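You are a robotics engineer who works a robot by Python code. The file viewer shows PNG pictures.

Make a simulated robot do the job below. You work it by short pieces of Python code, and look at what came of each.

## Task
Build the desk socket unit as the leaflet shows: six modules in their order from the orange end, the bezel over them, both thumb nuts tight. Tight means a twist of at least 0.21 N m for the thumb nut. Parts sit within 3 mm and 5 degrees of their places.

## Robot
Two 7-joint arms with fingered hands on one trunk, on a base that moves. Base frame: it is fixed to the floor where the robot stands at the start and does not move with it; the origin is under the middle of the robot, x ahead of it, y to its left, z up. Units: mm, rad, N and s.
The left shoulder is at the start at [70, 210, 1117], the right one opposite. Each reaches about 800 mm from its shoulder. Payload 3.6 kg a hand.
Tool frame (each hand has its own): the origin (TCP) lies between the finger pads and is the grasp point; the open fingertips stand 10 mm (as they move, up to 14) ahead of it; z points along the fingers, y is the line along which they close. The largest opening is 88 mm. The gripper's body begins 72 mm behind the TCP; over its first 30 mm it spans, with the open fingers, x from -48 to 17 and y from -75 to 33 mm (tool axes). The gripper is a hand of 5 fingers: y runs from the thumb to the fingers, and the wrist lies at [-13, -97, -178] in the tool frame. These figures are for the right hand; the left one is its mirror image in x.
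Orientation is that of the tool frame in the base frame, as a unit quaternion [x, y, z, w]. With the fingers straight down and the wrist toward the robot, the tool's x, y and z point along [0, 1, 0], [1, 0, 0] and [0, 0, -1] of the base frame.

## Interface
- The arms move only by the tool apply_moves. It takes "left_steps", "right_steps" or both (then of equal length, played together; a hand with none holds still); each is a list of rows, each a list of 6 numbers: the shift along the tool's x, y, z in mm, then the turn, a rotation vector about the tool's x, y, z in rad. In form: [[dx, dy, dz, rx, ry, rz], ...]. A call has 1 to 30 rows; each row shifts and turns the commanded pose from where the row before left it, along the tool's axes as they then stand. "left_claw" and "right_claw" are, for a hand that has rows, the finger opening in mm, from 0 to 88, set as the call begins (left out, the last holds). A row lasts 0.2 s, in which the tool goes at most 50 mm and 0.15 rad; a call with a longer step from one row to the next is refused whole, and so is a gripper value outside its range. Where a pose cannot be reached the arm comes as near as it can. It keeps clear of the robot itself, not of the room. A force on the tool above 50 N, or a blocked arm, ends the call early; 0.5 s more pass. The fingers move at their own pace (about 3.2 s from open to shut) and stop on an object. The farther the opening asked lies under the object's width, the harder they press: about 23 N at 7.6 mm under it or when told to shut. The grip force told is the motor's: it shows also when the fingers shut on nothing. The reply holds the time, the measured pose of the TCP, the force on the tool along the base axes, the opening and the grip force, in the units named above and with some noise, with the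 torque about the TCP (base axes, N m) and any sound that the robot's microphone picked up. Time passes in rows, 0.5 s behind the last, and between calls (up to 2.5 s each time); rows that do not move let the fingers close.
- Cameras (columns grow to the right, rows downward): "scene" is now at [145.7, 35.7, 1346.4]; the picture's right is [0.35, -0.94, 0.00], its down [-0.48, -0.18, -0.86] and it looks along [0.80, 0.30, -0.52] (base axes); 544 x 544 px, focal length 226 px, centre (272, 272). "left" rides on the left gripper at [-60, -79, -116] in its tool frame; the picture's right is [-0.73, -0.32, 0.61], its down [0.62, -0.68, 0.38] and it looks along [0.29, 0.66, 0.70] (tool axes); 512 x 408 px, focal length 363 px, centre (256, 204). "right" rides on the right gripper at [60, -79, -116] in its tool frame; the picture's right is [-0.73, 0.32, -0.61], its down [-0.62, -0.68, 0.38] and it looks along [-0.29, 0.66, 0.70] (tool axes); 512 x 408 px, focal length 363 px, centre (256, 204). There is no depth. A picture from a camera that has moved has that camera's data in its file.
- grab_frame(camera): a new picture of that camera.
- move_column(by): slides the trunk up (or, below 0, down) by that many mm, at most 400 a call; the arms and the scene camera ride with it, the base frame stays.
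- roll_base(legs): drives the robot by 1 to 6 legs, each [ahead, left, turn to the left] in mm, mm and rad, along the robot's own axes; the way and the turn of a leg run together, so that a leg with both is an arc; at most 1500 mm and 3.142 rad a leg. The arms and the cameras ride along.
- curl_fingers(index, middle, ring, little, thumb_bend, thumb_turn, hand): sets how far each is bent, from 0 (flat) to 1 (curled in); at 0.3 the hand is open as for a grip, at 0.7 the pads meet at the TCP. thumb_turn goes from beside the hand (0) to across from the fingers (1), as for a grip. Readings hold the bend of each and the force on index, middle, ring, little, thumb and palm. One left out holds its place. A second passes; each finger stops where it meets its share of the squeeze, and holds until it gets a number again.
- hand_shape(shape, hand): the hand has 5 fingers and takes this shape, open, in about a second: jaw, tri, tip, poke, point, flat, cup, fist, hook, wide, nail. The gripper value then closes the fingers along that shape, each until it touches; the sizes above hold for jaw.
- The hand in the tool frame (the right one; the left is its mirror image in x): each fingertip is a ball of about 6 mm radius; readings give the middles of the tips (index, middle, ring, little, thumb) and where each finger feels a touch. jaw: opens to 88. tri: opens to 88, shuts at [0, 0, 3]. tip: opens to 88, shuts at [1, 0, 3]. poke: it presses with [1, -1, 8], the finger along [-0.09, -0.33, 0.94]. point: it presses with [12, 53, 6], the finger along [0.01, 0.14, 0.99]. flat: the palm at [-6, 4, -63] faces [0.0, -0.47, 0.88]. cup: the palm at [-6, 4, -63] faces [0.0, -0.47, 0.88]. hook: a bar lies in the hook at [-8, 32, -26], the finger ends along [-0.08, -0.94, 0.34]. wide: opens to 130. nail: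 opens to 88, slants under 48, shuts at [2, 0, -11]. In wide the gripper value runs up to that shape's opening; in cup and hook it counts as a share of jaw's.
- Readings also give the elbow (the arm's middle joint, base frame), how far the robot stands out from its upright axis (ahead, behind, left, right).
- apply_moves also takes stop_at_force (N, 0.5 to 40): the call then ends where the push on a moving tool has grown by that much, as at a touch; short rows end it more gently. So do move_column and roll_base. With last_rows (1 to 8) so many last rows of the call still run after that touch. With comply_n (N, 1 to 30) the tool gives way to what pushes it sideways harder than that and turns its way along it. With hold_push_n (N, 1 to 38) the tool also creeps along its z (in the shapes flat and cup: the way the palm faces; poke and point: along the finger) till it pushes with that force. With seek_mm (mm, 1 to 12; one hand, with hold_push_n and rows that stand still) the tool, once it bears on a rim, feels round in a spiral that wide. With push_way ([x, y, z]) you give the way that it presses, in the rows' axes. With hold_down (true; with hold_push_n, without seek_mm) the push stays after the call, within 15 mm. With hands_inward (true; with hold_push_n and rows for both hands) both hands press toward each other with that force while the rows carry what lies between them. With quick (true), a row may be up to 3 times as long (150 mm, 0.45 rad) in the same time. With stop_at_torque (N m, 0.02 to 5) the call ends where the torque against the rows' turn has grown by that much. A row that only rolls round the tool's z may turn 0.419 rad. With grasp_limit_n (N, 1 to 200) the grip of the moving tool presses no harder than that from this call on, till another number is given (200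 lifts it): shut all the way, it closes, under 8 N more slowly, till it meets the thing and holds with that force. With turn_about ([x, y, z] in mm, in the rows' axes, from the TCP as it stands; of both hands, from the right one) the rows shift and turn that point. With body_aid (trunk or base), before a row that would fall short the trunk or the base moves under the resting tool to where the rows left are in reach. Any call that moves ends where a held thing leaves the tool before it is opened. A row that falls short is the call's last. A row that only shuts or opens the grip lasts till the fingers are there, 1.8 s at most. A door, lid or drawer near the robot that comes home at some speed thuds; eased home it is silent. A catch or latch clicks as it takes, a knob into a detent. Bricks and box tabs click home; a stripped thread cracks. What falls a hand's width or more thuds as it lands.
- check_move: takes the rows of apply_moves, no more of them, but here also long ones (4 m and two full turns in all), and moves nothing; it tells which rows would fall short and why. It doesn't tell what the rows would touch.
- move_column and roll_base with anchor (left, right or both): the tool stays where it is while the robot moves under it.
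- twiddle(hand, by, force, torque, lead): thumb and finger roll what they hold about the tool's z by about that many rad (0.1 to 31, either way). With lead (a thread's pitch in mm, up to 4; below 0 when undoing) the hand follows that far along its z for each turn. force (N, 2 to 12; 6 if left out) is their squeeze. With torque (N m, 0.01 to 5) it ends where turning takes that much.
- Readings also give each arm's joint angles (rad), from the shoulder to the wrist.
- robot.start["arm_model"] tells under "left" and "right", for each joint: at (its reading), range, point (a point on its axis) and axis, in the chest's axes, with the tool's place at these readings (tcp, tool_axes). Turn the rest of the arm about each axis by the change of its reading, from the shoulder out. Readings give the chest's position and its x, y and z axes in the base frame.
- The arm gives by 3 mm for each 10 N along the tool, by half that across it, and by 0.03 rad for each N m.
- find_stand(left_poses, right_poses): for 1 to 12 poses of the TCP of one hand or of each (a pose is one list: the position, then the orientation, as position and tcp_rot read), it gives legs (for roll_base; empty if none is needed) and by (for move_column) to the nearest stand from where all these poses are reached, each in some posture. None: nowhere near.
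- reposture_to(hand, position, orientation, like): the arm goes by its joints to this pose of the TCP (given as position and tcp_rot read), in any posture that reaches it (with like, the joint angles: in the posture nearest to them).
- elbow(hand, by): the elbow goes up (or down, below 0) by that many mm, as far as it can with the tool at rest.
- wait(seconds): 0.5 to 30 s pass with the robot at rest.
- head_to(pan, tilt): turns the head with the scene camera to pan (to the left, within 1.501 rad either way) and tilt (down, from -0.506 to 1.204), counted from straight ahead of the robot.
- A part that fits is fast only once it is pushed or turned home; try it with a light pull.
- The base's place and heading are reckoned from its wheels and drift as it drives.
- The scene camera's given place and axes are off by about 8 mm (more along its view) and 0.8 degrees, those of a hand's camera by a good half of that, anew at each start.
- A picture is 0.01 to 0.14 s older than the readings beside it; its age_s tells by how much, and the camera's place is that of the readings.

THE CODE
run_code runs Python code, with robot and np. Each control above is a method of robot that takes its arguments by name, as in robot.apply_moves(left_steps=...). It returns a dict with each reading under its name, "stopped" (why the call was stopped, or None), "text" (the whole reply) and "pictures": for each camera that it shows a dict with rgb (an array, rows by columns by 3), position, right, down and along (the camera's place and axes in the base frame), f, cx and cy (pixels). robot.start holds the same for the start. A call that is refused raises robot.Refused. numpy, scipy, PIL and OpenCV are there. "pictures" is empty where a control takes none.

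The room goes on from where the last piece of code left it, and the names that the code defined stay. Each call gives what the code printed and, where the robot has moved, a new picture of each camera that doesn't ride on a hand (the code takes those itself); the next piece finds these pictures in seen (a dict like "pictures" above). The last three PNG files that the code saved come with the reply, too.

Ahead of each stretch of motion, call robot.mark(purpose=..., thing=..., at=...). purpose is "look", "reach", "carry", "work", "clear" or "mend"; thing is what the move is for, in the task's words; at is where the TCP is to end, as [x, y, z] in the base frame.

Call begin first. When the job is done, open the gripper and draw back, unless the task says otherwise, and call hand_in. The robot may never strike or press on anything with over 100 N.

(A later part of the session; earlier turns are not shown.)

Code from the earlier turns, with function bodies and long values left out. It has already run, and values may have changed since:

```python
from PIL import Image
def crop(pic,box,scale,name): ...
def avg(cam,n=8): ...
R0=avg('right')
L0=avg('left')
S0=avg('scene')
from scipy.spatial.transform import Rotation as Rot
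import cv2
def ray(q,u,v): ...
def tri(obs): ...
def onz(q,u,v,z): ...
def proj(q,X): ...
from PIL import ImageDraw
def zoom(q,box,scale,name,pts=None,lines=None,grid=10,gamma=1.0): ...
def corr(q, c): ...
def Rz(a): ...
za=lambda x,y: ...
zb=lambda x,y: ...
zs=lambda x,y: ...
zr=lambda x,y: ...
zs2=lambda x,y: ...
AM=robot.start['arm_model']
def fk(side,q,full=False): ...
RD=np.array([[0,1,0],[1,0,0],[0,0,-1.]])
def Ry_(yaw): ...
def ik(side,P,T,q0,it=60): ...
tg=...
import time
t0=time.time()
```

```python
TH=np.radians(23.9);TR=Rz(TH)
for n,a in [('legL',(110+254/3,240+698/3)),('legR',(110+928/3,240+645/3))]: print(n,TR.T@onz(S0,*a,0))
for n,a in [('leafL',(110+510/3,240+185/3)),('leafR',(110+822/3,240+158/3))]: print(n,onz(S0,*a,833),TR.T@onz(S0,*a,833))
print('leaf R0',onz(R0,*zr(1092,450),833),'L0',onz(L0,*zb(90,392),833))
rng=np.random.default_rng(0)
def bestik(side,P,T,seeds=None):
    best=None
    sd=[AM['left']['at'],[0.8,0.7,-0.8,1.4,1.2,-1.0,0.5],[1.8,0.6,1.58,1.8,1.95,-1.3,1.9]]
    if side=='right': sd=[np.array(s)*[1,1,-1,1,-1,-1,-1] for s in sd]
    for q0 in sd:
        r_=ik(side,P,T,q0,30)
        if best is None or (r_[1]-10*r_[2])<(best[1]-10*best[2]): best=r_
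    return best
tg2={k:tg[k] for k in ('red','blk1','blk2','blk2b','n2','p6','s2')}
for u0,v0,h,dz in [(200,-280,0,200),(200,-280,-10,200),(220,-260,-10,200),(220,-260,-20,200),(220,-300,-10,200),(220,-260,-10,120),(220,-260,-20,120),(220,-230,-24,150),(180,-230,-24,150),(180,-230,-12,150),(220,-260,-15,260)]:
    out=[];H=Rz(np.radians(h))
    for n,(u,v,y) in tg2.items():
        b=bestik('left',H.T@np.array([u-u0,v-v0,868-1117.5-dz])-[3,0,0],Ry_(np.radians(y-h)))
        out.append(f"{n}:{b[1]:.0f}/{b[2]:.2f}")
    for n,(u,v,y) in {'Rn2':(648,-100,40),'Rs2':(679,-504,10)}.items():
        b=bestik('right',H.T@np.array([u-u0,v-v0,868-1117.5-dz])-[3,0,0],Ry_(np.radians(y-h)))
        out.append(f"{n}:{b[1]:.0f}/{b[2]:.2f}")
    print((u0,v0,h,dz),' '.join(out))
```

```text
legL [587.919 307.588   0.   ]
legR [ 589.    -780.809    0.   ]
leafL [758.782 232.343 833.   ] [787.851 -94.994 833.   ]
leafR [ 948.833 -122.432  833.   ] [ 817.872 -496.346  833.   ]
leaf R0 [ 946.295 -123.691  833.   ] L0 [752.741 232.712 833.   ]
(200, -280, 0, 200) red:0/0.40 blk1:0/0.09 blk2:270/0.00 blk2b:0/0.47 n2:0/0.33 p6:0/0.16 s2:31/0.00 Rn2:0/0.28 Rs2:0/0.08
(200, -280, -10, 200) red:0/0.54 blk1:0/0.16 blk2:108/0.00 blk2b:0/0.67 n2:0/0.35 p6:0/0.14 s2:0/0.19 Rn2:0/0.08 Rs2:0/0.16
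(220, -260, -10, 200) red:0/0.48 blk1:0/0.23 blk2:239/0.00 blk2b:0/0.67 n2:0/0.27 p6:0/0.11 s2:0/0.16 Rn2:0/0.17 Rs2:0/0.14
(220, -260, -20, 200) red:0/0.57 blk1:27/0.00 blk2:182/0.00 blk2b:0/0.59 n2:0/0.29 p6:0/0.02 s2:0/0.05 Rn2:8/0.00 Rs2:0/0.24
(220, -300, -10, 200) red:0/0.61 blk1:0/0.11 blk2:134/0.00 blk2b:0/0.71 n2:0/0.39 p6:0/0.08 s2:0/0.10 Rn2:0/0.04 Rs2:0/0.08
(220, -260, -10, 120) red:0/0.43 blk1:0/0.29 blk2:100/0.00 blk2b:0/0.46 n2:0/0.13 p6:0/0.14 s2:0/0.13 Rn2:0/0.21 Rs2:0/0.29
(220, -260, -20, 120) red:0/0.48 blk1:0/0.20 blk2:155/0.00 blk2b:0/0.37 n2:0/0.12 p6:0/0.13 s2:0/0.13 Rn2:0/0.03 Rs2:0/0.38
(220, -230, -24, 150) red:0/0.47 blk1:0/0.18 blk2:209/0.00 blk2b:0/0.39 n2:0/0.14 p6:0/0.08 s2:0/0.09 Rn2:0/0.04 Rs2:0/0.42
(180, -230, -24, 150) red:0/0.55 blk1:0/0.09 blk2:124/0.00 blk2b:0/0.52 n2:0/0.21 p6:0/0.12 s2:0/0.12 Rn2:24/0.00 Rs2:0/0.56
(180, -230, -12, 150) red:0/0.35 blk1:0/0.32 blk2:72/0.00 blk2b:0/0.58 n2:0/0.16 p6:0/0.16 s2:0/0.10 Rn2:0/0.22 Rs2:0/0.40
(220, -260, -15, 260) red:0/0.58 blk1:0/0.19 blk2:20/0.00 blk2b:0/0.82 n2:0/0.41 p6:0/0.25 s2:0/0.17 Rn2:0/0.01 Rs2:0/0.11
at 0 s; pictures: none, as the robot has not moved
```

```python
def jac(side,q):
    p_,t_,pts,axs=fk(side,q,True)
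    return p_,t_,np.vstack([np.cross(axs,p_-pts).T/200,axs.T]),pts
def ikfree(side,P,T,q,it=25):
    q=np.array(q,float)
    for k in range(it):
        p_,t_,J,_=jac(side,q)
        e=np.r_[(P-p_)/200,Rot.from_matrix(T@t_.T).as_rotvec()]
        if np.linalg.norm(e)<1e-3: return q,True,J
        dq=J.T@np.linalg.solve(J@J.T+1e-4*np.eye(6),e); q=q+dq*min(1,0.4/np.abs(dq).max())
    return q,False,J
def sweep(side,P,T):
    rg=np.array(AM[side]['range']);q0=np.array([0.8,0.7,0.5,1.4,1.2,-1.0,0.5])
    if side=='right': q0=q0*[1,1,-1,1,-1,-1,-1]
    q,ok,J=ikfree(side,P,T,q0,50)
    if not ok: return -9,None
    best=(-9,None)
    for sg in (1,-1):
        qq=q.copy();JJ=J;pv=None
        for k in range(16):
            for fl in (0,1):
                x=qq.copy()
                if fl: x[4]+=np.pi;x[5]*=-1;x[6]+=np.pi
                x=(x+np.pi)%(2*np.pi)-np.pi
                m=np.min(np.minimum(x-rg[:,0],rg[:,1]-x))
                if m>best[0]: best=(m,x)
            nv=np.linalg.svd(JJ)[2][-1]
            nv=nv*sg if pv is None else nv*np.sign(nv@pv); pv=nv
            qq,ok,JJ=ikfree(side,P,T,qq+0.22*nv,5)
    return best
tg2={k:tg[k] for k in ('red','blk1','blk2','blk2b','n2','s1','p6','s2')}
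for u0,v0,h,dz in [(200,-270,-8.4,100),(200,-270,-8.4,150),(200,-270,-8.4,200),(170,-250,-8.4,150),(170,-280,-8.4,150),(200,-240,-8.4,150)]:
    out=[];H=Rz(np.radians(h))
    for n,(u,v,y) in tg2.items():
        b=sweep('left',H.T@np.array([u-u0,v-v0,868-1117.5-dz])-[3,0,0],Ry_(np.radians(y-h)))
        b2=sweep('left',H.T@np.array([u-u0,v-v0,940-1117.5-dz])-[3,0,0],Ry_(np.radians(y-h)))
        out.append(f"{n}:{b[0]:.2f},{b2[0]:.2f}")
        if (u0,v0,dz)==(200,-270,150): print(n,b[1])
    for n,(u,v,y) in {'Rn2':(648,-100,40),'Rs2':(679,-504,10)}.items():
        b=sweep('right',H.T@np.array([u-u0,v-v0,868-1117.5-dz])-[3,0,0],Ry_(np.radians(y-h)))
        out.append(f"{n}:{b[0]:.2f}")
    print((u0,v0,h,dz),' '.join(out))
```

```text
(200, -270, -8.4, 100) red:0.27,0.15 blk1:0.15,-0.06 blk2:-0.25,-0.36 blk2b:0.51,0.40 n2:0.24,0.11 s1:0.39,0.36 p6:0.25,0.26 s2:0.17,0.19 Rn2:0.25 Rs2:0.51
red [ 0.794  1.514 -1.529  1.835  0.487 -0.977  1.956]
blk1 [ 0.864  1.483 -1.659  1.107 -0.522  1.156  0.91 ]
blk2 [-0.074 -0.569  0.155  2.013 -1.164 -1.551  1.167]
blk2b [ 0.806  1.221 -1.408  1.89   1.796 -0.77  -1.204]
n2 [ 1.394  1.008 -2.224  2.153  0.226 -1.082  1.901]
s1 [ 1.402  0.694 -2.109  1.845  0.444 -0.965  1.746]
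p6 [ 1.345 -0.12  -2.059  1.29   0.744 -1.137  1.836]
s2 [ 1.171 -0.22  -1.84   1.085  0.609 -1.215  1.649]
(200, -270, -8.4, 150) red:0.44,0.22 blk1:0.26,0.06 blk2:-0.17,-0.30 blk2b:0.62,0.47 n2:0.33,0.19 s1:0.45,0.36 p6:0.28,0.25 s2:0.18,0.18 Rn2:0.23 Rs2:0.60
(200, -270, -8.4, 200) red:0.51,0.41 blk1:0.28,0.23 blk2:-0.11,-0.22 blk2b:0.76,0.57 n2:0.38,0.30 s1:0.49,0.42 p6:0.28,0.26 s2:0.15,0.17 Rn2:0.20 Rs2:0.74
(170, -250, -8.4, 150) red:0.40,0.27 blk1:0.28,0.17 blk2:-0.18,-0.29 blk2b:0.71,0.57 n2:0.36,0.29 s1:0.48,0.44 p6:0.25,0.25 s2:0.08,0.14 Rn2:0.26 Rs2:0.70
(170, -280, -8.4, 150) red:0.48,0.32 blk1:0.19,0.09 blk2:-0.14,-0.28 blk2b:0.71,0.60 n2:0.41,0.29 s1:0.50,0.46 p6:0.30,0.32 s2:0.21,0.20 Rn2:0.15 Rs2:0.63
(200, -240, -8.4, 150) red:0.35,0.19 blk1:0.35,0.11 blk2:-0.21,-0.31 blk2b:0.60,0.45 n2:0.26,0.21 s1:0.41,0.35 p6:0.21,0.20 s2:0.08,0.10 Rn2:0.33 Rs2:0.70
at 0 s; pictures: none, as the robot has not moved
```

```python
PICS={'L0':L0,'R0':R0,'S0':S0}
st=TR@np.array([185,-262,0]);th=np.radians(15.5)
V=np.array([[np.sin(th),-(1-np.cos(th))],[1-np.cos(th),np.sin(th)]])/th
a_,l_=np.linalg.solve(V,st[:2]);print(st,a_,l_)
endp=st+Rz(th)@np.array([402,404,1128+185])
robot.mark(purpose='reach',thing='stand at the housing and the tray of modules',at=endp.round(0).tolist())
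r=robot.move_column(by=185);print(r['text'])
PICS['L1']=avg('left');PICS['R1']=avg('right');PICS['S1']=avg('scene')
r=robot.roll_base(legs=[[float(a_),float(l_),float(th)]]);print(r['text'])
PICS['L2']=avg('left');PICS['R2']=avg('right');PICS['S2']=avg('scene')
Image.fromarray(np.vstack([np.hstack([PICS['L1']['rgb'],PICS['R1']['rgb']]),np.hstack([PICS['L2']['rgb'],PICS['R2']['rgb']])])).save('a.png')
```

```text
[ 275.284 -164.583    0.   ] 251.3411130893642 -200.81412758935573
t: 2.6
left_position: [399.5, 404.4, 1312.9]
left_tcp_rot: [0.707, 0.707, -0.001, 0.0]
left_wrist_force: [-0.5, -0.1, 1.0]
left_wrist_torque: [0.03, 0.02, -0.05]
left_finger_gap: 87.6
left_grip_force: 0.0
left_shape: jaw
left_bend: [0.3, 0.3, 0.3, 0.3, 0.3, 0.97]
left_finger forces: [0.0, 0.0, 0.0, 0.0, 0.0, 0.0]
left_fingertips: [[-4.3, 48.9, 1.2], [8.8, 49.8, 3.0], [23.1, 49.9, 0.0], [36.1, 47.7, -15.9], [0.1, -50.4, 1.4]]
left_joint angles: [0.562, 2.023, -0.19, 2.04, 1.88, -1.136, 0.377]
left_elbow: [26.4, 490.8, 1427.0]
right_position: [560.5, -89.5, 1214.3]
right_tcp_rot: [0.707, 0.707, -0.001, 0.0]
right_wrist_force: [0.0, -0.6, 0.8]
right_wrist_torque: [-0.02, 0.04, -0.03]
right_finger_gap: 87.8
right_grip_force: 0.0
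right_shape: jaw
right_bend: [0.3, 0.3, 0.3, 0.3, 0.3, 0.97]
right_finger forces: [0.1, 0.1, 0.0, 0.1, 0.0, 0.1]
right_fingertips: [[5.2, 48.2, 2.2], [-9.4, 49.2, 3.4], [-23.4, 50.5, -0.2], [-36.6, 47.8, -15.9], [-0.2, -50.6, 0.8]]
right_joint angles: [1.81, 0.618, -1.585, 1.81, -1.957, 1.41, -1.916]
right_elbow: [330.4, -366.3, 1366.2]
trunk travel left (down, up): [-838.0, 102.0]
robot x, y, heading: [0.0, -0.6, 0.001]
stands out: [624.0, 267.0, 563.0, 424.0]
chest position: [1.9, 1.7, 1302.5]
chest axes: [[1.0, 0.0, -0.0017], [0.0, 1.0, -0.0008], [0.0017, 0.0008, 1.0]]
head pan, tilt: [0.356, 0.541]
t: 5.6
left_position: [554.5, 326.1, 1313.6]
left_tcp_rot: [0.608, 0.794, -0.001, 0.0]
left_wrist_force: [-0.2, -0.2, -0.3]
left_wrist_torque: [0.01, 0.0, -0.01]
left_finger_gap: 87.6
left_grip_force: 0.0
left_shape: jaw
left_bend: [0.3, 0.3, 0.3, 0.3, 0.3, 0.97]
left_finger forces: [0.0, 0.0, 0.0, 0.0, 0.0, 0.0]
left_fingertips: [[-4.3, 48.9, 1.2], [8.8, 49.8, 3.0], [23.1, 49.9, 0.0], [36.1, 47.7, -15.9], [0.1, -50.4, 1.4]]
left_joint angles: [0.562, 2.025, -0.187, 2.04, 1.881, -1.138, 0.377]
left_elbow: [173.1, 309.8, 1427.2]
right_position: [837.9, -110.0, 1215.3]
right_tcp_rot: [0.608, 0.794, 0.0, 0.0]
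right_wrist_force: [0.0, -0.6, -0.1]
right_wrist_torque: [0.01, 0.03, -0.01]
right_finger_gap: 87.8
right_grip_force: 0.0
right_shape: jaw
right_bend: [0.3, 0.3, 0.3, 0.3, 0.3, 0.97]
right_finger forces: [0.0, 0.0, 0.0, 0.0, 0.0, 0.1]
right_fingertips: [[5.2, 48.2, 2.2], [-9.4, 49.2, 3.4], [-23.4, 50.5, -0.2], [-36.6, 47.8, -15.9], [-0.2, -50.6, 0.8]]
right_joint angles: [1.813, 0.618, -1.583, 1.81, -1.953, 1.414, -1.918]
right_elbow: [689.9, -435.4, 1364.9]
trunk travel left (down, up): [-838.0, 102.0]
robot x, y, heading: [273.3, -165.2, 0.262]
stands out: [624.0, 267.0, 564.0, 423.0]
chest position: [275.7, -166.6, 1301.8]
chest axes: [[0.9653, 0.2611, -0.0015], [-0.2611, 0.9653, -0.0012], [0.0011, 0.0016, 1.0]]
head pan, tilt: [0.356, 0.541]
at 6 s; pictures: scene, a.png
```

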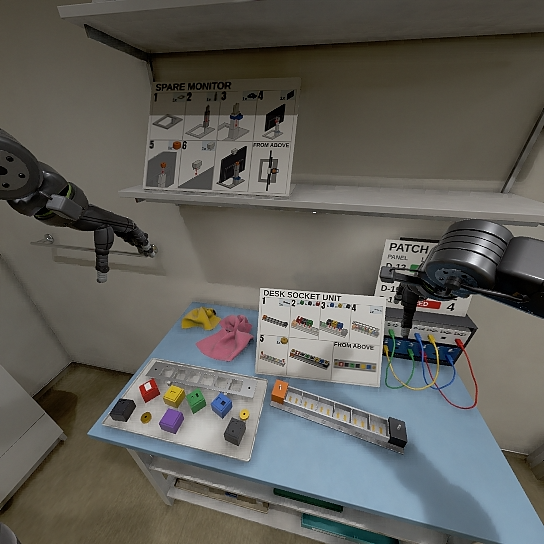

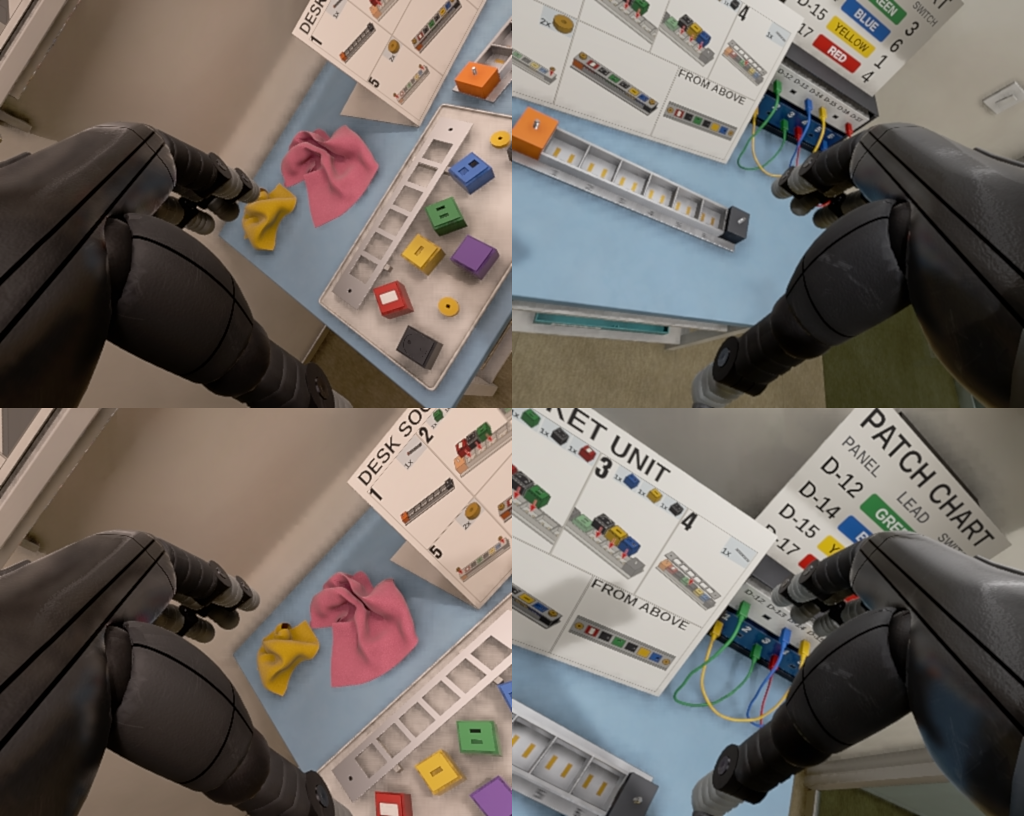

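```python
zoom(PICS['R1'],(0,90,260,260),5,'a.png');zoom(PICS['R2'],(0,0,280,408),3.5,'b.png',grid=20);zoom(PICS['S2'],(90,280,420,470),4,'c.png',grid=20)
```

```text
at 6 s; pictures: a.png, b.png, c.png
```

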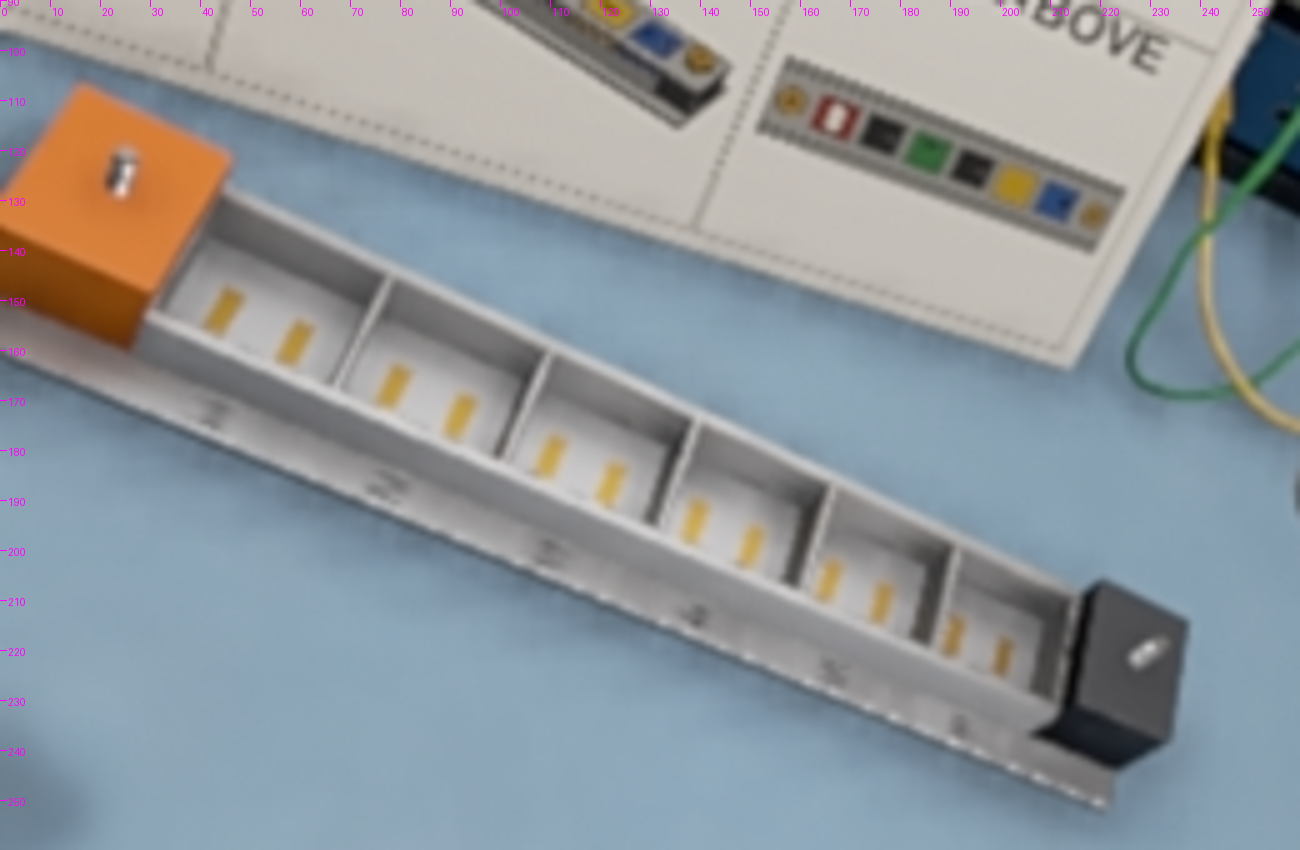

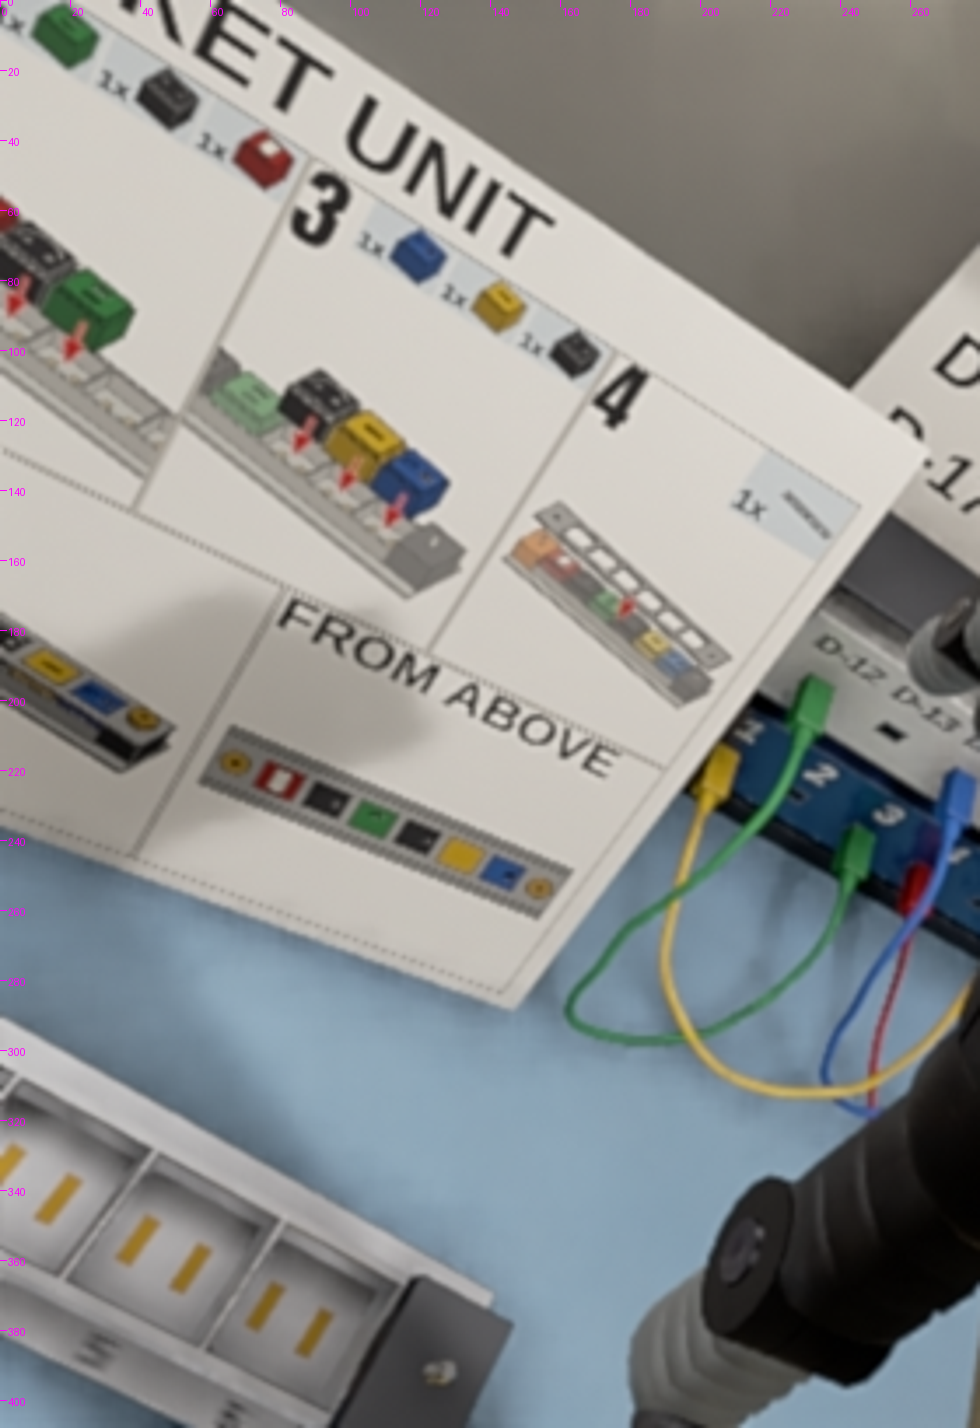

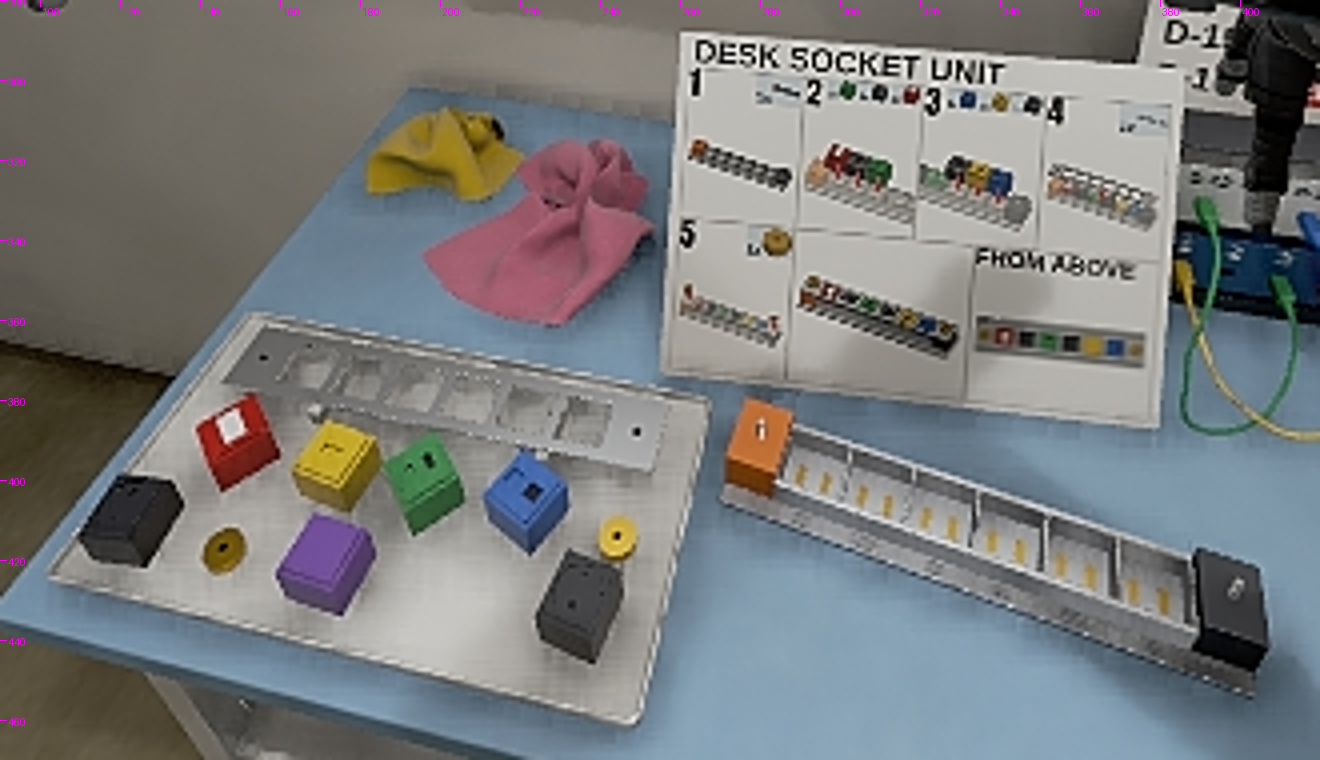

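```python
PAR={};PRI={}
def par(n,v,s=None):
    PAR[n]=np.atleast_1d(np.array(v,float)).copy()
    PRI[n]=(PAR[n].copy(),np.broadcast_to(np.array(1e3 if s is None else s,float),PAR[n].shape).copy())
par('cL',[0]*6,[3,3,4,.006,.006,.006]);par('cR',[0]*6,[3,3,4,.006,.006,.006]);par('cS',[0]*6,[5,5,9,.01,.01,.01])
par('drift',[0,0,0],[6,6,.012])
par('H',[780,-30,np.radians(-74.5)],[50,50,.2])
for n,v,s in [('zp',836,20),('hw',22,6),('hb',32,6),('P',45,3),('td',2.5,1),('Wi',40,3),('Wo',46,3),('xb0',137,6),('xb1',173,6),('Wb',50,5),('Wp',72,6),('xs',155,6),('hs',13,4),('cx',9,3),('ccx',4,1),('ccy',16,3),('hf',0.5,1),
 ('ztr',835,20),('Mx',41,2),('My',38,2),('Mh',32,4),('Bx',35,3),('By',33,3),('Bh',3,1),('zbz',848,20),('Lz',346,8),('Wz',50,4),('wx',37,3),('wy',35,3),('tz',2,1),('nr',14,2),('nh',10,3)]: par(n,v,s)
MOD=['red','blk1','green','blk2','yel','blue','pur']
for n,v in dict(red=(515,443,-15),blk1=(440,445,-151.4),green=(576,306,-105),blk2=(583,158,17),yel=(547,367,-74),blue=(610,236,-89),pur=(504,315,-70.6),bez=(630,350,-65)).items(): par(n,[v[0],v[1],np.radians(v[2])],[30,30,.3])
par('nut1',[470,385,0],[30,30,1e-3]);par('nut2',[633,171,0],[30,30,1e-3])
OLD={'L0','R0','S0','L1','R1','S1'}
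def addpic(n,q):
    PICS[n]=q; par('e'+n,[0]*6,[.25,.25,.25,.0007,.0007,.0007])
for n in list(PICS): addpic(n,PICS[n])
class G:
    def __init__(s,P): 
        for k,v in P.items(): s.__dict__[k]=v[0] if len(v)==1 else v
def cam(n,P=None):
    P=P or PAR
    q=corr(PICS[n],P['c'+n[0]]+P['e'+n])
    if n in OLD:
        d=P['drift'];R=Rz(d[2]);c0=np.array([275,-165,0.])
        q['position']=R@(q['position']-c0)+c0+[d[0],d[1],0]
        for k in('right','down','along'): q[k]=R@q[k]
    return q
def objT(o,P):
    v=P[o]
    if len(v)==6: return Rot.from_rotvec([v[4],v[5],0]).as_matrix()@Rz(v[2]),np.array([v[0],v[1],v[3]])
    z=P['zp'][0] if o[0]=='H' else P['zbz'][0] if o=='bez' else P['ztr'][0]
    return Rz(v[2]),np.array([v[0],v[1],z])
def W(o,loc,P=None):
    R,t=objT(o,P or PAR);return np.array(loc,float)@R.T+t
OBS=[]
def ob(pic,o,expr,uv,s=0.5): OBS.append((pic,o,compile('('+expr+')','','eval'),np.array(uv),s,expr))
z1=lambda x,y:(x/5,90+y/5); z2=lambda x,y:(x/3.5,y/3.5); z3=lambda x,y:(90+x/4,280+y/4)
for pic,f,lst in [('R0',zr,[('-xb1,Wb/2,hb',173,13),('-xb0,Wb/2,hb',329,112),('-xb0,-Wb/2,hb',251,224),('-xb1,-Wb/2,hb',79,128),('-xb1,-Wb/2,0',60,229),('-xb0,-Wb/2,0',219,312),('-xb1,-Wp/2,0',30,264),('-xs,0,hb',213,120),('-xs,0,hb+hs',224,72),('-2*P,Wi/2,hw',482,263),('0,Wi/2,hw',778,444),('2*P,Wi/2,hw',1020,592),('-2*P,-Wi/2,hw',437,360),('0,-Wi/2,hw',752,535),('2*P,-Wi/2,hw',1012,678)]),
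 ('R1',z1,[('-xb1,Wb/2,hb',80,82),('-xb0,Wb/2,hb',234,155),('-xb0,-Wb/2,hb',150,293),('-xb0,-Wb/2,0',131,349),('xb0,Wb/2,hb',1103,580),('xb1,Wb/2,hb',1189,621),('xb1,-Wb/2,hb',1172,739),('xb1,-Wb/2,0',1116,770),('xb0,-Wb/2,0',1030,733),('xb1,-Wp/2,0',1109,804),('xs,0,hb',1137,660),('-2.5*P-cx,0,hf',224,311),('-2.5*P+cx,0,hf',296,343),('1.5*P-cx,0,hf',829,580),('1.5*P+cx,0,hf',881,603),('0,Wi/2,hw',694,420),('0,-Wi/2,hw',652,524)]),
 ('R2',z2,[('xb0,Wb/2,hb',420,1277),('xb1,Wb/2,hb',514,1325),('1.5*P-cx,0,hf',138,1240),('1.5*P+cx,0,hf',191,1268),('2.5*P+cx,0,hf',314,1333),('P,Wi/2,hw',153,1154),('2*P,Wi/2,hw',282,1221)]),
 ('S2',z3,[('-xb1,Wb/2,hb',748,397),('-xb0,Wb/2,hb',793,408),('-xb0,-Wb/2,0',772,496),('-xb1,-Wb/2,0',725,483),('xb0,Wb/2,hb',1199,547),('xb1,Wb/2,hb',1259,563),('xb1,-Wb/2,0',1255,670),('xb0,-Wb/2,0',1193,650)]),
 ('L0',zb,[('-xb1,-Wb/2,0',567,132),('-xb1,Wb/2,0',378,108),('-xb1,-Wp/2,0',622,146),('-xb1,Wp/2,0',333,105),('-xb1,-Wb/2,hb',533,24)])]:
    for e,x,y in lst: ob(pic,'H',e,f(x,y))
zl=lambda x,y:(250+x/3.5,y/3.5)
for pic,o,e,uv in [('L0','bez','-xs,0,0',zl(153,921)),('L0','bez','xs,0,0',zb(303,365)),('L0','bez','Lz/2,-Wz/2,0',zb(472,309)),('L0','bez','-Lz/2,-Wz/2,0',zl(178,1001)),('L0','bez','-Lz/2,Wz/2,0',zl(86,928)),('L0','bez','2.5*P+wx/2,wy/2,0',zb(183,447)),('L0','bez','2.5*P+wx/2,-wy/2,0',zb(320,464)),('L0','bez','2.5*P-wx/2,wy/2,0',zb(95,585)),
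 ('S0','bez','-xs,0,0',zs(333,186)),('S0','bez','xs,0,0',zs(1132,153)),('S2','bez','-xs,0,0',z3(263,357)),('S2','bez','xs,0,0',z3(636,432)),('L1','bez','xs,0,0',(450.5,129.5)),('L2','bez','-xs,0,0',(350.7,369.7)),
 ('L0','nut1','0,0,nh',za(600,643)),('L0','nut2','0,0,nh',zb(665,386)),('S0','nut1','0,0,nh',zs(416,459)),('S0','nut2','0,0,nh',zs(1173,293)),('S2','nut1','0,0,nh',z3(222,548)),('S2','nut2','0,0,nh',z3(616,536)),
 ('L0','yel','-Mx/2,-My/2,0',za(468,424)),('L0','yel','Mx/2,-My/2,0',za(604,260)),('L0','yel','Mx/2,-My/2,Mh',za(552,197)),('L0','yel','-Mx/2,My/2,Mh',za(260,268)),('L0','yel','Mx/2,My/2,Mh',za(393,103)),('L0','yel','Bx/2,-By/2,Mh+Bh',za(525,191)),('L0','yel','-Bx/2,-By/2,Mh+Bh',za(397,347)),
 ('L0','pur','-Mx/2,-My/2,0',za(860,435)),('L0','pur','Mx/2,-My/2,0',za(1006,241)),('L0','pur','Mx/2,-My/2,Mh',za(973,172)),('L0','pur','-Mx/2,My/2,Mh',za(619,270)),
 ('L0','red','-Mx/2,-My/2,0',za(356,698)),('L0','red','Mx/2,-My/2,0',za(296,506)),('L0','red','-Mx/2,My/2,0',za(180,762)),('L0','red','Mx/2,-My/2,Mh',za(228,461)),
 ('L0','blk1','Mx/2,My/2,0',za(563,944)),('L0','blk1','Mx/2,-My/2,0',za(461,1143)),('L0','blk1','-Mx/2,My/2,Mh',za(291,793)),
 ('L0','blue','-Mx/2,-My/2,0',zb(437,826)),('L0','blue','Mx/2,-My/2,0',zb(622,680)),('L0','green','-Mx/2,-My/2,0',zb(203,1150)),('L0','green','Mx/2,-My/2,0',zb(410,1057)),
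 ('S0','blk2','-Mx/2,My/2,0',zs(1102,463)),('S0','blk2','-Mx/2,-My/2,0',zs(1215,468)),('S2','blk2','-Mx/2,-My/2,0',z3(594,662)),('L0','blk2','Mx/2,My/2,0',zb(735,548))]: ob(pic,o,e,uv)
EDG={}  # (pic,obj)-> dict(idx,t,uv,n,w)
def resid(P,pics=None,objs=None):
    g=G(P).__dict__;C={};out=[];E={}
    for pic,o,c,uv,s,_ in OBS:
        if (pics and pic not in pics) or (objs and o not in objs): continue
        if pic not in C: C[pic]=cam(pic,P)
        out.append((proj(C[pic],W(o,eval(c,g),P))-uv)/s)
    for (pic,o),e in EDG.items():
        if (pics and pic not in pics) or (objs and o not in objs) or len(e['t'])==0: continue
        if pic not in C: C[pic]=cam(pic,P)
        k=kind(o)
        if k not in E: E[k]=model(k,P)[0]
        ed=E[k][e['idx']];X=ed[:,0]+(ed[:,1]-ed[:,0])*e['t'][:,None]
        out.append((((proj(C[pic],W(o,X,P))-e['uv'])*e['n']).sum(1)+P['bias'+pic[0]][0]*e['con'])*e['w'])
    return np.concatenate(out)
def solve(names=None,pics=None,objs=None,nfev=8):
    names=list(names or PAR);sz=np.cumsum([0]+[len(PAR[n]) for n in names])
    m=np.concatenate([PRI[n][0] for n in names]);s=np.concatenate([PRI[n][1] for n in names])
    def un(x):
        P=dict(PAR)
        for i,n in enumerate(names): P[n]=x[sz[i]:sz[i+1]]
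        return P
    x=np.concatenate([PAR[n] for n in names]);h=np.minimum(s,1)*1e-3
    for it in range(nfev):
        r0=resid(un(x),pics,objs)
        if it%3==0: J=np.stack([(resid(un(x+np.eye(len(x))[i]*h[i]),pics,objs)-r0)/h[i] for i in range(len(x))],1)
        w=1/(1+(r0/1.0)**2)
        A=J.T@(J*w[:,None])+np.diag(1/s**2);x=x-np.linalg.solve(A,J.T@(w*r0)+(x-m)/s**2)
    PAR.update(un(x));sd=np.sqrt(np.diag(np.linalg.inv(A)))
    global SD; SD={n:sd[sz[i]:sz[i+1]] for i,n in enumerate(names)}
    return np.sqrt(np.mean(r0**2)),np.median(np.abs(r0)),len(r0)
def show(names=None):
    print('; '.join(f"{n}={PAR[n].round(4) if len(PAR[n])>1 else PAR[n][0].round(2)}±{SD[n].round(3) if len(PAR[n])>1 else SD[n][0].round(2)}" for n in (names or SD) if n[0]!='e' or names))
print(solve());show()
```

```text
(np.float64(0.8397596515273336), np.float64(0.3267773581559368), 196)
cL=[-1.487 -0.415  2.579 -0.004 -0.003 -0.004]±[2.406 2.372 2.806 0.004 0.004 0.003]; cR=[ 0.67   1.595 -9.334 -0.001 -0.     0.002]±[2.363 2.423 2.821 0.004 0.003 0.003]; cS=[ 3.336  4.565 14.833 -0.006  0.003 -0.01 ]±[3.556 3.647 3.596 0.005 0.005 0.003]; drift=[ 2.331 -0.073 -0.001]±[1.332 1.515 0.002]; H=[811.854 -41.371  -1.283]±[2.803 2.544 0.005]; zp=814.84±3.09; hw=20.21±0.7; hb=34.46±0.53; P=48.51±0.22; td=2.5±1.0; Wi=40.78±0.67; Wo=46.0±3.0; xb0=146.3±0.64; xb1=184.05±0.8; Wb=49.88±0.49; Wp=77.63±0.96; xs=164.5±0.74; hs=15.4±0.76; cx=9.99±0.26; ccx=4.0±1.0; ccy=16.0±3.0; hf=-0.4±0.69; ztr=817.16±3.39; Mx=43.19±0.37; My=40.26±0.43; Mh=32.83±0.78; Bx=38.19±0.85; By=33.5±1.41; Bh=3.09±0.93; zbz=832.04±3.17; Lz=365.44±2.03; Wz=55.32±1.21; wx=38.54±0.86; wy=35.07±0.93; tz=2.0±1.0; nr=14.0±2.0; nh=10.09±1.88; red=[528.247 449.739  -0.25 ]±[3.175 2.889 0.014]; blk1=[452.463 455.583  -2.634]±[3.148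 2.943 0.013]; green=[592.333 308.2    -1.833]±[3.018 2.563 0.024]; blk2=[601.666 156.143   0.308]±[2.808 2.449 0.029]; yel=[562.214 371.028  -1.28 ]±[3.053 2.613 0.01 ]; blue=[627.463 235.703  -1.552]±[3.02  2.524 0.023]; pur=[516.877 316.602  -1.227]±[2.883 2.542 0.012]; bez=[649.718 354.644  -1.144]±[2.928 2.642 0.005]; nut1=[481.325 389.161   0.   ]±[2.958 2.753 0.001]; nut2=[651.596 167.299   0.   ]±[2.9   2.478 0.001]
at 6 s; pictures: none, as the robot has not moved
```

```python
for c in 'LRS': par('bias'+c,0,0.3)
def kind(o):
    b=o.split('_')[0]
    return 'H' if b=='H' else 'bez' if b=='bez' else 'nut' if b.startswith('nut') else 'red' if b=='red' else 'mod'
par('rkx',16,2);par('rky',22,2);par('rkh',0.5,1.5)
def rect(x0,x1,y0,y1,z): return [[(x0,y0,z),(x1,y0,z)],[(x1,y0,z),(x1,y1,z)],[(x1,y1,z),(x0,y1,z)],[(x0,y1,z),(x0,y0,z)]]
def boxe(x0,x1,y0,y1,z0,z1): return rect(x0,x1,y0,y1,z0)+rect(x0,x1,y0,y1,z1)+[[(x,y,z0),(x,y,z1)] for x in(x0,x1) for y in(y0,y1)]
def circ(x,y,z,r,n=24): 
    a=np.linspace(0,2*np.pi,n+1);p_=[(x+r*np.cos(t),y+r*np.sin(t),z) for t in a];return [[p_[i],p_[i+1]] for i in range(n)]
def model(k,P):
    g=G(P)
    if k in('mod','red'):
        b=[(-g.Mx/2,g.Mx/2,-g.My/2,g.My/2,0,g.Mh),(-g.Bx/2,g.Bx/2,-g.By/2,g.By/2,g.Mh-1,g.Mh+g.Bh)]
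        e=boxe(*b[0])+rect(*b[1][:4],g.Mh+g.Bh)+rect(*b[1][:4],g.Mh)
        if k=='red': e+=rect(-g.rkx/2,g.rkx/2,-g.rky/2,g.rky/2,g.Mh+g.Bh+g.rkh)
    elif k=='H':
        b=[(-g.xb1,-g.xb0,-g.Wb/2,g.Wb/2,-1,g.hb),(g.xb0,g.xb1,-g.Wb/2,g.Wb/2,-1,g.hb),(-g.xb0,g.xb0,-g.Wo/2,-g.Wi/2,-1,g.hw),(-g.xb0,g.xb0,g.Wi/2,g.Wo/2,-1,g.hw)]+[(i*g.P-g.td/2,i*g.P+g.td/2,-g.Wo/2,g.Wo/2,-1,g.hw) for i in range(-3,4)]
        e=boxe(*b[0][:4],0,g.hb)+boxe(*b[1][:4],0,g.hb)+rect(-g.xb1,g.xb1,-g.Wp/2,g.Wp/2,0)+rect(-g.xb0,g.xb0,-g.Wo/2,g.Wo/2,g.hw)[::2]
        for i in range(6):
            c=(i-2.5)*g.P;e+=rect(c-(g.P-g.td)/2,c+(g.P-g.td)/2,-g.Wi/2,g.Wi/2,g.hw)
            for s in(-1,1): e+=rect(c+s*g.cx-g.ccx/2,c+s*g.cx+g.ccx/2,-g.ccy/2,g.ccy/2,g.hf)
    elif k=='bez':
        b=[];e=rect(-g.Lz/2,g.Lz/2,-g.Wz/2,g.Wz/2,0)
        for i in range(6):
            c=(i-2.5)*g.P;e+=rect(c-g.wx/2,c+g.wx/2,-g.wy/2,g.wy/2,0)
    else:
        b=[];e=circ(0,0,g.nh,g.nr,16)
    return np.array(e,float),np.array(b,float).reshape(-1,6)
def occl(o_,X,obj):
    R,t=objT(obj,PAR);b=model(kind(obj),PAR)[1];o_=(o_-t)@R;X=(X-t)@R;d=X-o_;d[np.abs(d)<1e-9]=1e-9;hit=np.zeros(len(X),bool)
    for bb in b:
        lo=bb[::2]+.15;hi=bb[1::2]-.15;t1=(lo-o_)/d;t2=(hi-o_)/d
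        tn=np.minimum(t1,t2).max(1);tf=np.maximum(t1,t2).min(1);hit|=(tn<tf)&(tn<1)
    return hit
from scipy.ndimage import map_coordinates
MASK={};SCN={}
HANDL=[(0,160),(90,122),(150,120),(250,168),(266,192),(243,222),(212,238),(260,320),(325,360),(355,408),(0,408)]
def polymask(polys,shape=(408,512)):
    m=np.zeros(shape,np.uint8)
    for p_ in polys: cv2.fillPoly(m,[np.array(p_,np.int32)],1)
    return m
def samples(pic,o,scene,step=2.5):
    q=cam(pic);ed=model(kind(o),PAR)[0];A=W(o,ed[:,0]);B=W(o,ed[:,1]);idx=[];ts=[]
    for i in range(len(ed)):
        dist=max(80,min(np.linalg.norm(x-q['position']) for x in (A[i],B[i],(A[i]+B[i])/2)))
        n=int(np.clip(np.linalg.norm(A[i]-B[i])/dist*q['f']/step*.8,1,150));idx+=[i]*n;ts+=list((np.arange(n)+1)/(n+1))
    idx=np.array(idx);ts=np.array(ts);X=A[idx]+(B-A)[idx]*ts[:,None];uv=proj(q,X);d=proj(q,X+(B-A)[idx]*1e-3)-uv;d/=np.linalg.norm(d,axis=1)[:,None]+1e-12
    h,w=q['rgb'].shape[:2];ok=((X-q['position'])@q['along']>30)&(uv[:,0]>3)&(uv[:,0]<w-3)&(uv[:,1]>3)&(uv[:,1]<h-3)
    for s in scene: ok&=~occl(q['position'],X,s)
    if pic in MASK: ok&=MASK[pic][np.clip(uv[:,1],0,h-1).astype(int),np.clip(uv[:,0],0,w-1).astype(int)]==0
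    return idx[ok],ts[ok],uv[ok],np.stack([-d[:,1],d[:,0]],1)[ok]
def measure(pic,o,scene=None,rad=2.5,thr=4,sep=2.5):
    idx,ts,uv,n=samples(pic,o,scene or SCN[pic])
    if len(idx)<4: EDG.pop((pic,o),None);return 0
    D=uv[:,None]-uv[None];dn=np.abs((D*n[:,None]).sum(2));dist=np.linalg.norm(D,axis=2)
    close=((idx[:,None]!=idx[None])&(np.abs(n@n.T)>.9)&(dn<sep)&(dist<sep+1.5)).any(1) if kind(o)!='nut' else np.zeros(len(idx),bool)
    s=np.arange(-rad-1,rad+1.01,.25);pp=uv[:,None]+n[:,None]*s[None,:,None]-.5;im=PICS[pic]['rgb'].astype(float)
    tg_=np.stack([n[:,1],-n[:,0]],1)[:,None]
    v=sum(np.stack([map_coordinates(im[...,c],[(pp+k*tg_)[...,1],(pp+k*tg_)[...,0]],order=1,mode='nearest') for c in range(3)],-1) for k in(-1,0,1))/3
    dv=v[:,4:]-v[:,:-4];gr=np.linalg.norm(dv,axis=2)/1.7;sc=s[2:-2]
    pk=np.zeros_like(gr,bool);pk[:,1:-1]=(gr[:,1:-1]>=gr[:,:-2])&(gr[:,1:-1]>gr[:,2:])
    score=gr*pk*np.exp(-.5*(sc/(rad*.6))**2);j=score.argmax(1);r_=np.arange(len(j));gm=gr[r_,j]
    ww=np.clip(gr-.7*gm[:,None],0,None)*(np.abs(sc[None]-sc[j][:,None])<=1.01);off=(ww*sc).sum(1)/(ww.sum(1)+1e-9)
    lum=v@[.3,.59,.11];ja=np.clip(j+2-5,0,len(s)-1);jb=np.clip(j+2+5,0,len(s)-1);con=(lum[r_,jb]-lum[r_,ja])/(lum[r_,jb]+lum[r_,ja]+1)
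    ok=(gm>thr)&(score.max(1)>0)&(np.abs(off)<=rad)
    w=np.clip(gm/15,.3,1)/0.45*np.where(close,.3,1)*(0.6 if pic[0]=='S' else 1)
    EDG[(pic,o)]=dict(idx=idx[ok],t=ts[ok],uv=(uv+n*off[:,None])[ok],n=n[ok],w=w[ok],con=con[ok]);return int(ok.sum())
def overlay(pic,box,scale,name,scene=None,gamma=1.0):
    scene=scene or SCN[pic];a=PICS[pic]['rgb'];a=(255*(a/255.)**gamma).astype(np.uint8)
    im=Image.fromarray(a).crop(box);im=im.resize((int(im.width*scale),int(im.height*scale)),Image.BICUBIC);d=ImageDraw.Draw(im)
    for o in scene:
        for u,v in samples(pic,o,scene)[2]:
            X=(u-box[0])*scale;Y=(v-box[1])*scale;d.rectangle([X-1,Y-1,X,Y],fill=(0,255,255))
    im.save(name)
for n in PICS:
    SCN[n]=['H','bez']+MOD
    if n[0]=='L': MASK[n]=polymask([HANDL])
    if n[0]=='R': MASK[n]=polymask([[(512-x,y) for x,y in HANDL]])
for n in('S0','S1'): MASK[n]=polymask([[(378,262),(544,220),(544,320),(425,310),(412,342),(392,342)]],(544,544))
t0=time.time()
for it in range(2):
    for n in PICS:
        for o in SCN[n]: measure(n,o,rad=2.5 if it==0 else 1.5)
    print(solve(nfev=6),time.time()-t0)
show()
overlay('L0',(250,0,512,408),3.5,'a.png');overlay('R1',(0,90,260,260),5,'b.png');overlay('S2',(90,340,420,470),4,'c.png')
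```

```text
(np.float64(0.6860484150991977), np.float64(0.21409455226190555), 6550) 2.5618252754211426
(np.float64(0.4471516926417283), np.float64(0.17756554528757768), 6482) 5.198505640029907
cL=[-4.316 -2.047  3.229 -0.009 -0.004 -0.005]±[2.091 2.052 2.593 0.003 0.002 0.003]; cR=[-0.04   4.133 -9.393  0.005  0.005  0.008]±[2.068 2.192 2.543 0.003 0.002 0.003]; cS=[ 4.331  6.187 10.264 -0.001  0.001 -0.013]±[2.504 2.515 2.707 0.003 0.003 0.002]; drift=[ 0.017 -0.105  0.002]±[0.833 1.118 0.001]; H=[814.71  -40.366  -1.284]±[2.339 2.242 0.004]; zp=810.13±2.53; hw=22.18±0.17; hb=36.72±0.17; P=48.98±0.09; td=1.66±0.2; Wi=43.88±0.28; Wo=44.17±0.27; xb0=147.26±0.28; xb1=186.61±0.35; Wb=51.33±0.18; Wp=78.63±0.18; xs=166.78±0.41; hs=15.27±0.68; cx=10.0±0.06; ccx=5.73±0.11; ccy=15.89±0.26; hf=0.98±0.23; ztr=808.57±2.49; Mx=44.7±0.14; My=41.85±0.15; Mh=34.64±0.28; Bx=38.94±0.23; By=35.74±0.21; Bh=4.85±0.28; zbz=825.85±2.49; Lz=374.36±0.78; Wz=58.09±0.15; wx=40.02±0.14; wy=36.71±0.14; tz=2.0±1.0; nr=14.0±2.0; nh=12.81±1.24; red=[529.002 456.116  -0.239]±[2.696 2.193 0.006]; blk1=[451.381 461.749  -2.623]±[2.72  2.25  0.007]; green=[595.009 311.51   -1.835]±[2.456 2.105 0.007]; blk2=[604.31  157.318   0.275]±[2.325 2.087 0.014]; yel=[563.832 375.74   -1.275]±[2.549 2.134 0.006]; blue=[631.14  238.252  -1.55 ]±[2.378 2.092 0.007]; pur=[518.096 319.925  -1.212]±[2.469 2.13  0.006]; bez=[651.913 359.384  -1.14 ]±[2.514 2.13  0.004]; nut1=[480.684 393.585   0.   ]±[2.658 2.258 0.001]; nut2=[654.535 169.399   0.   ]±[2.546 2.176 0.001]; biasL=-0.3±0.1; biasR=-1.07±0.1; biasS=-0.12±0.08; rkx=16.0±2.0; rky=22.0±2.0; rkh=0.5±1.5
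at 6 s; pictures: a.png, b.png, c.png
```

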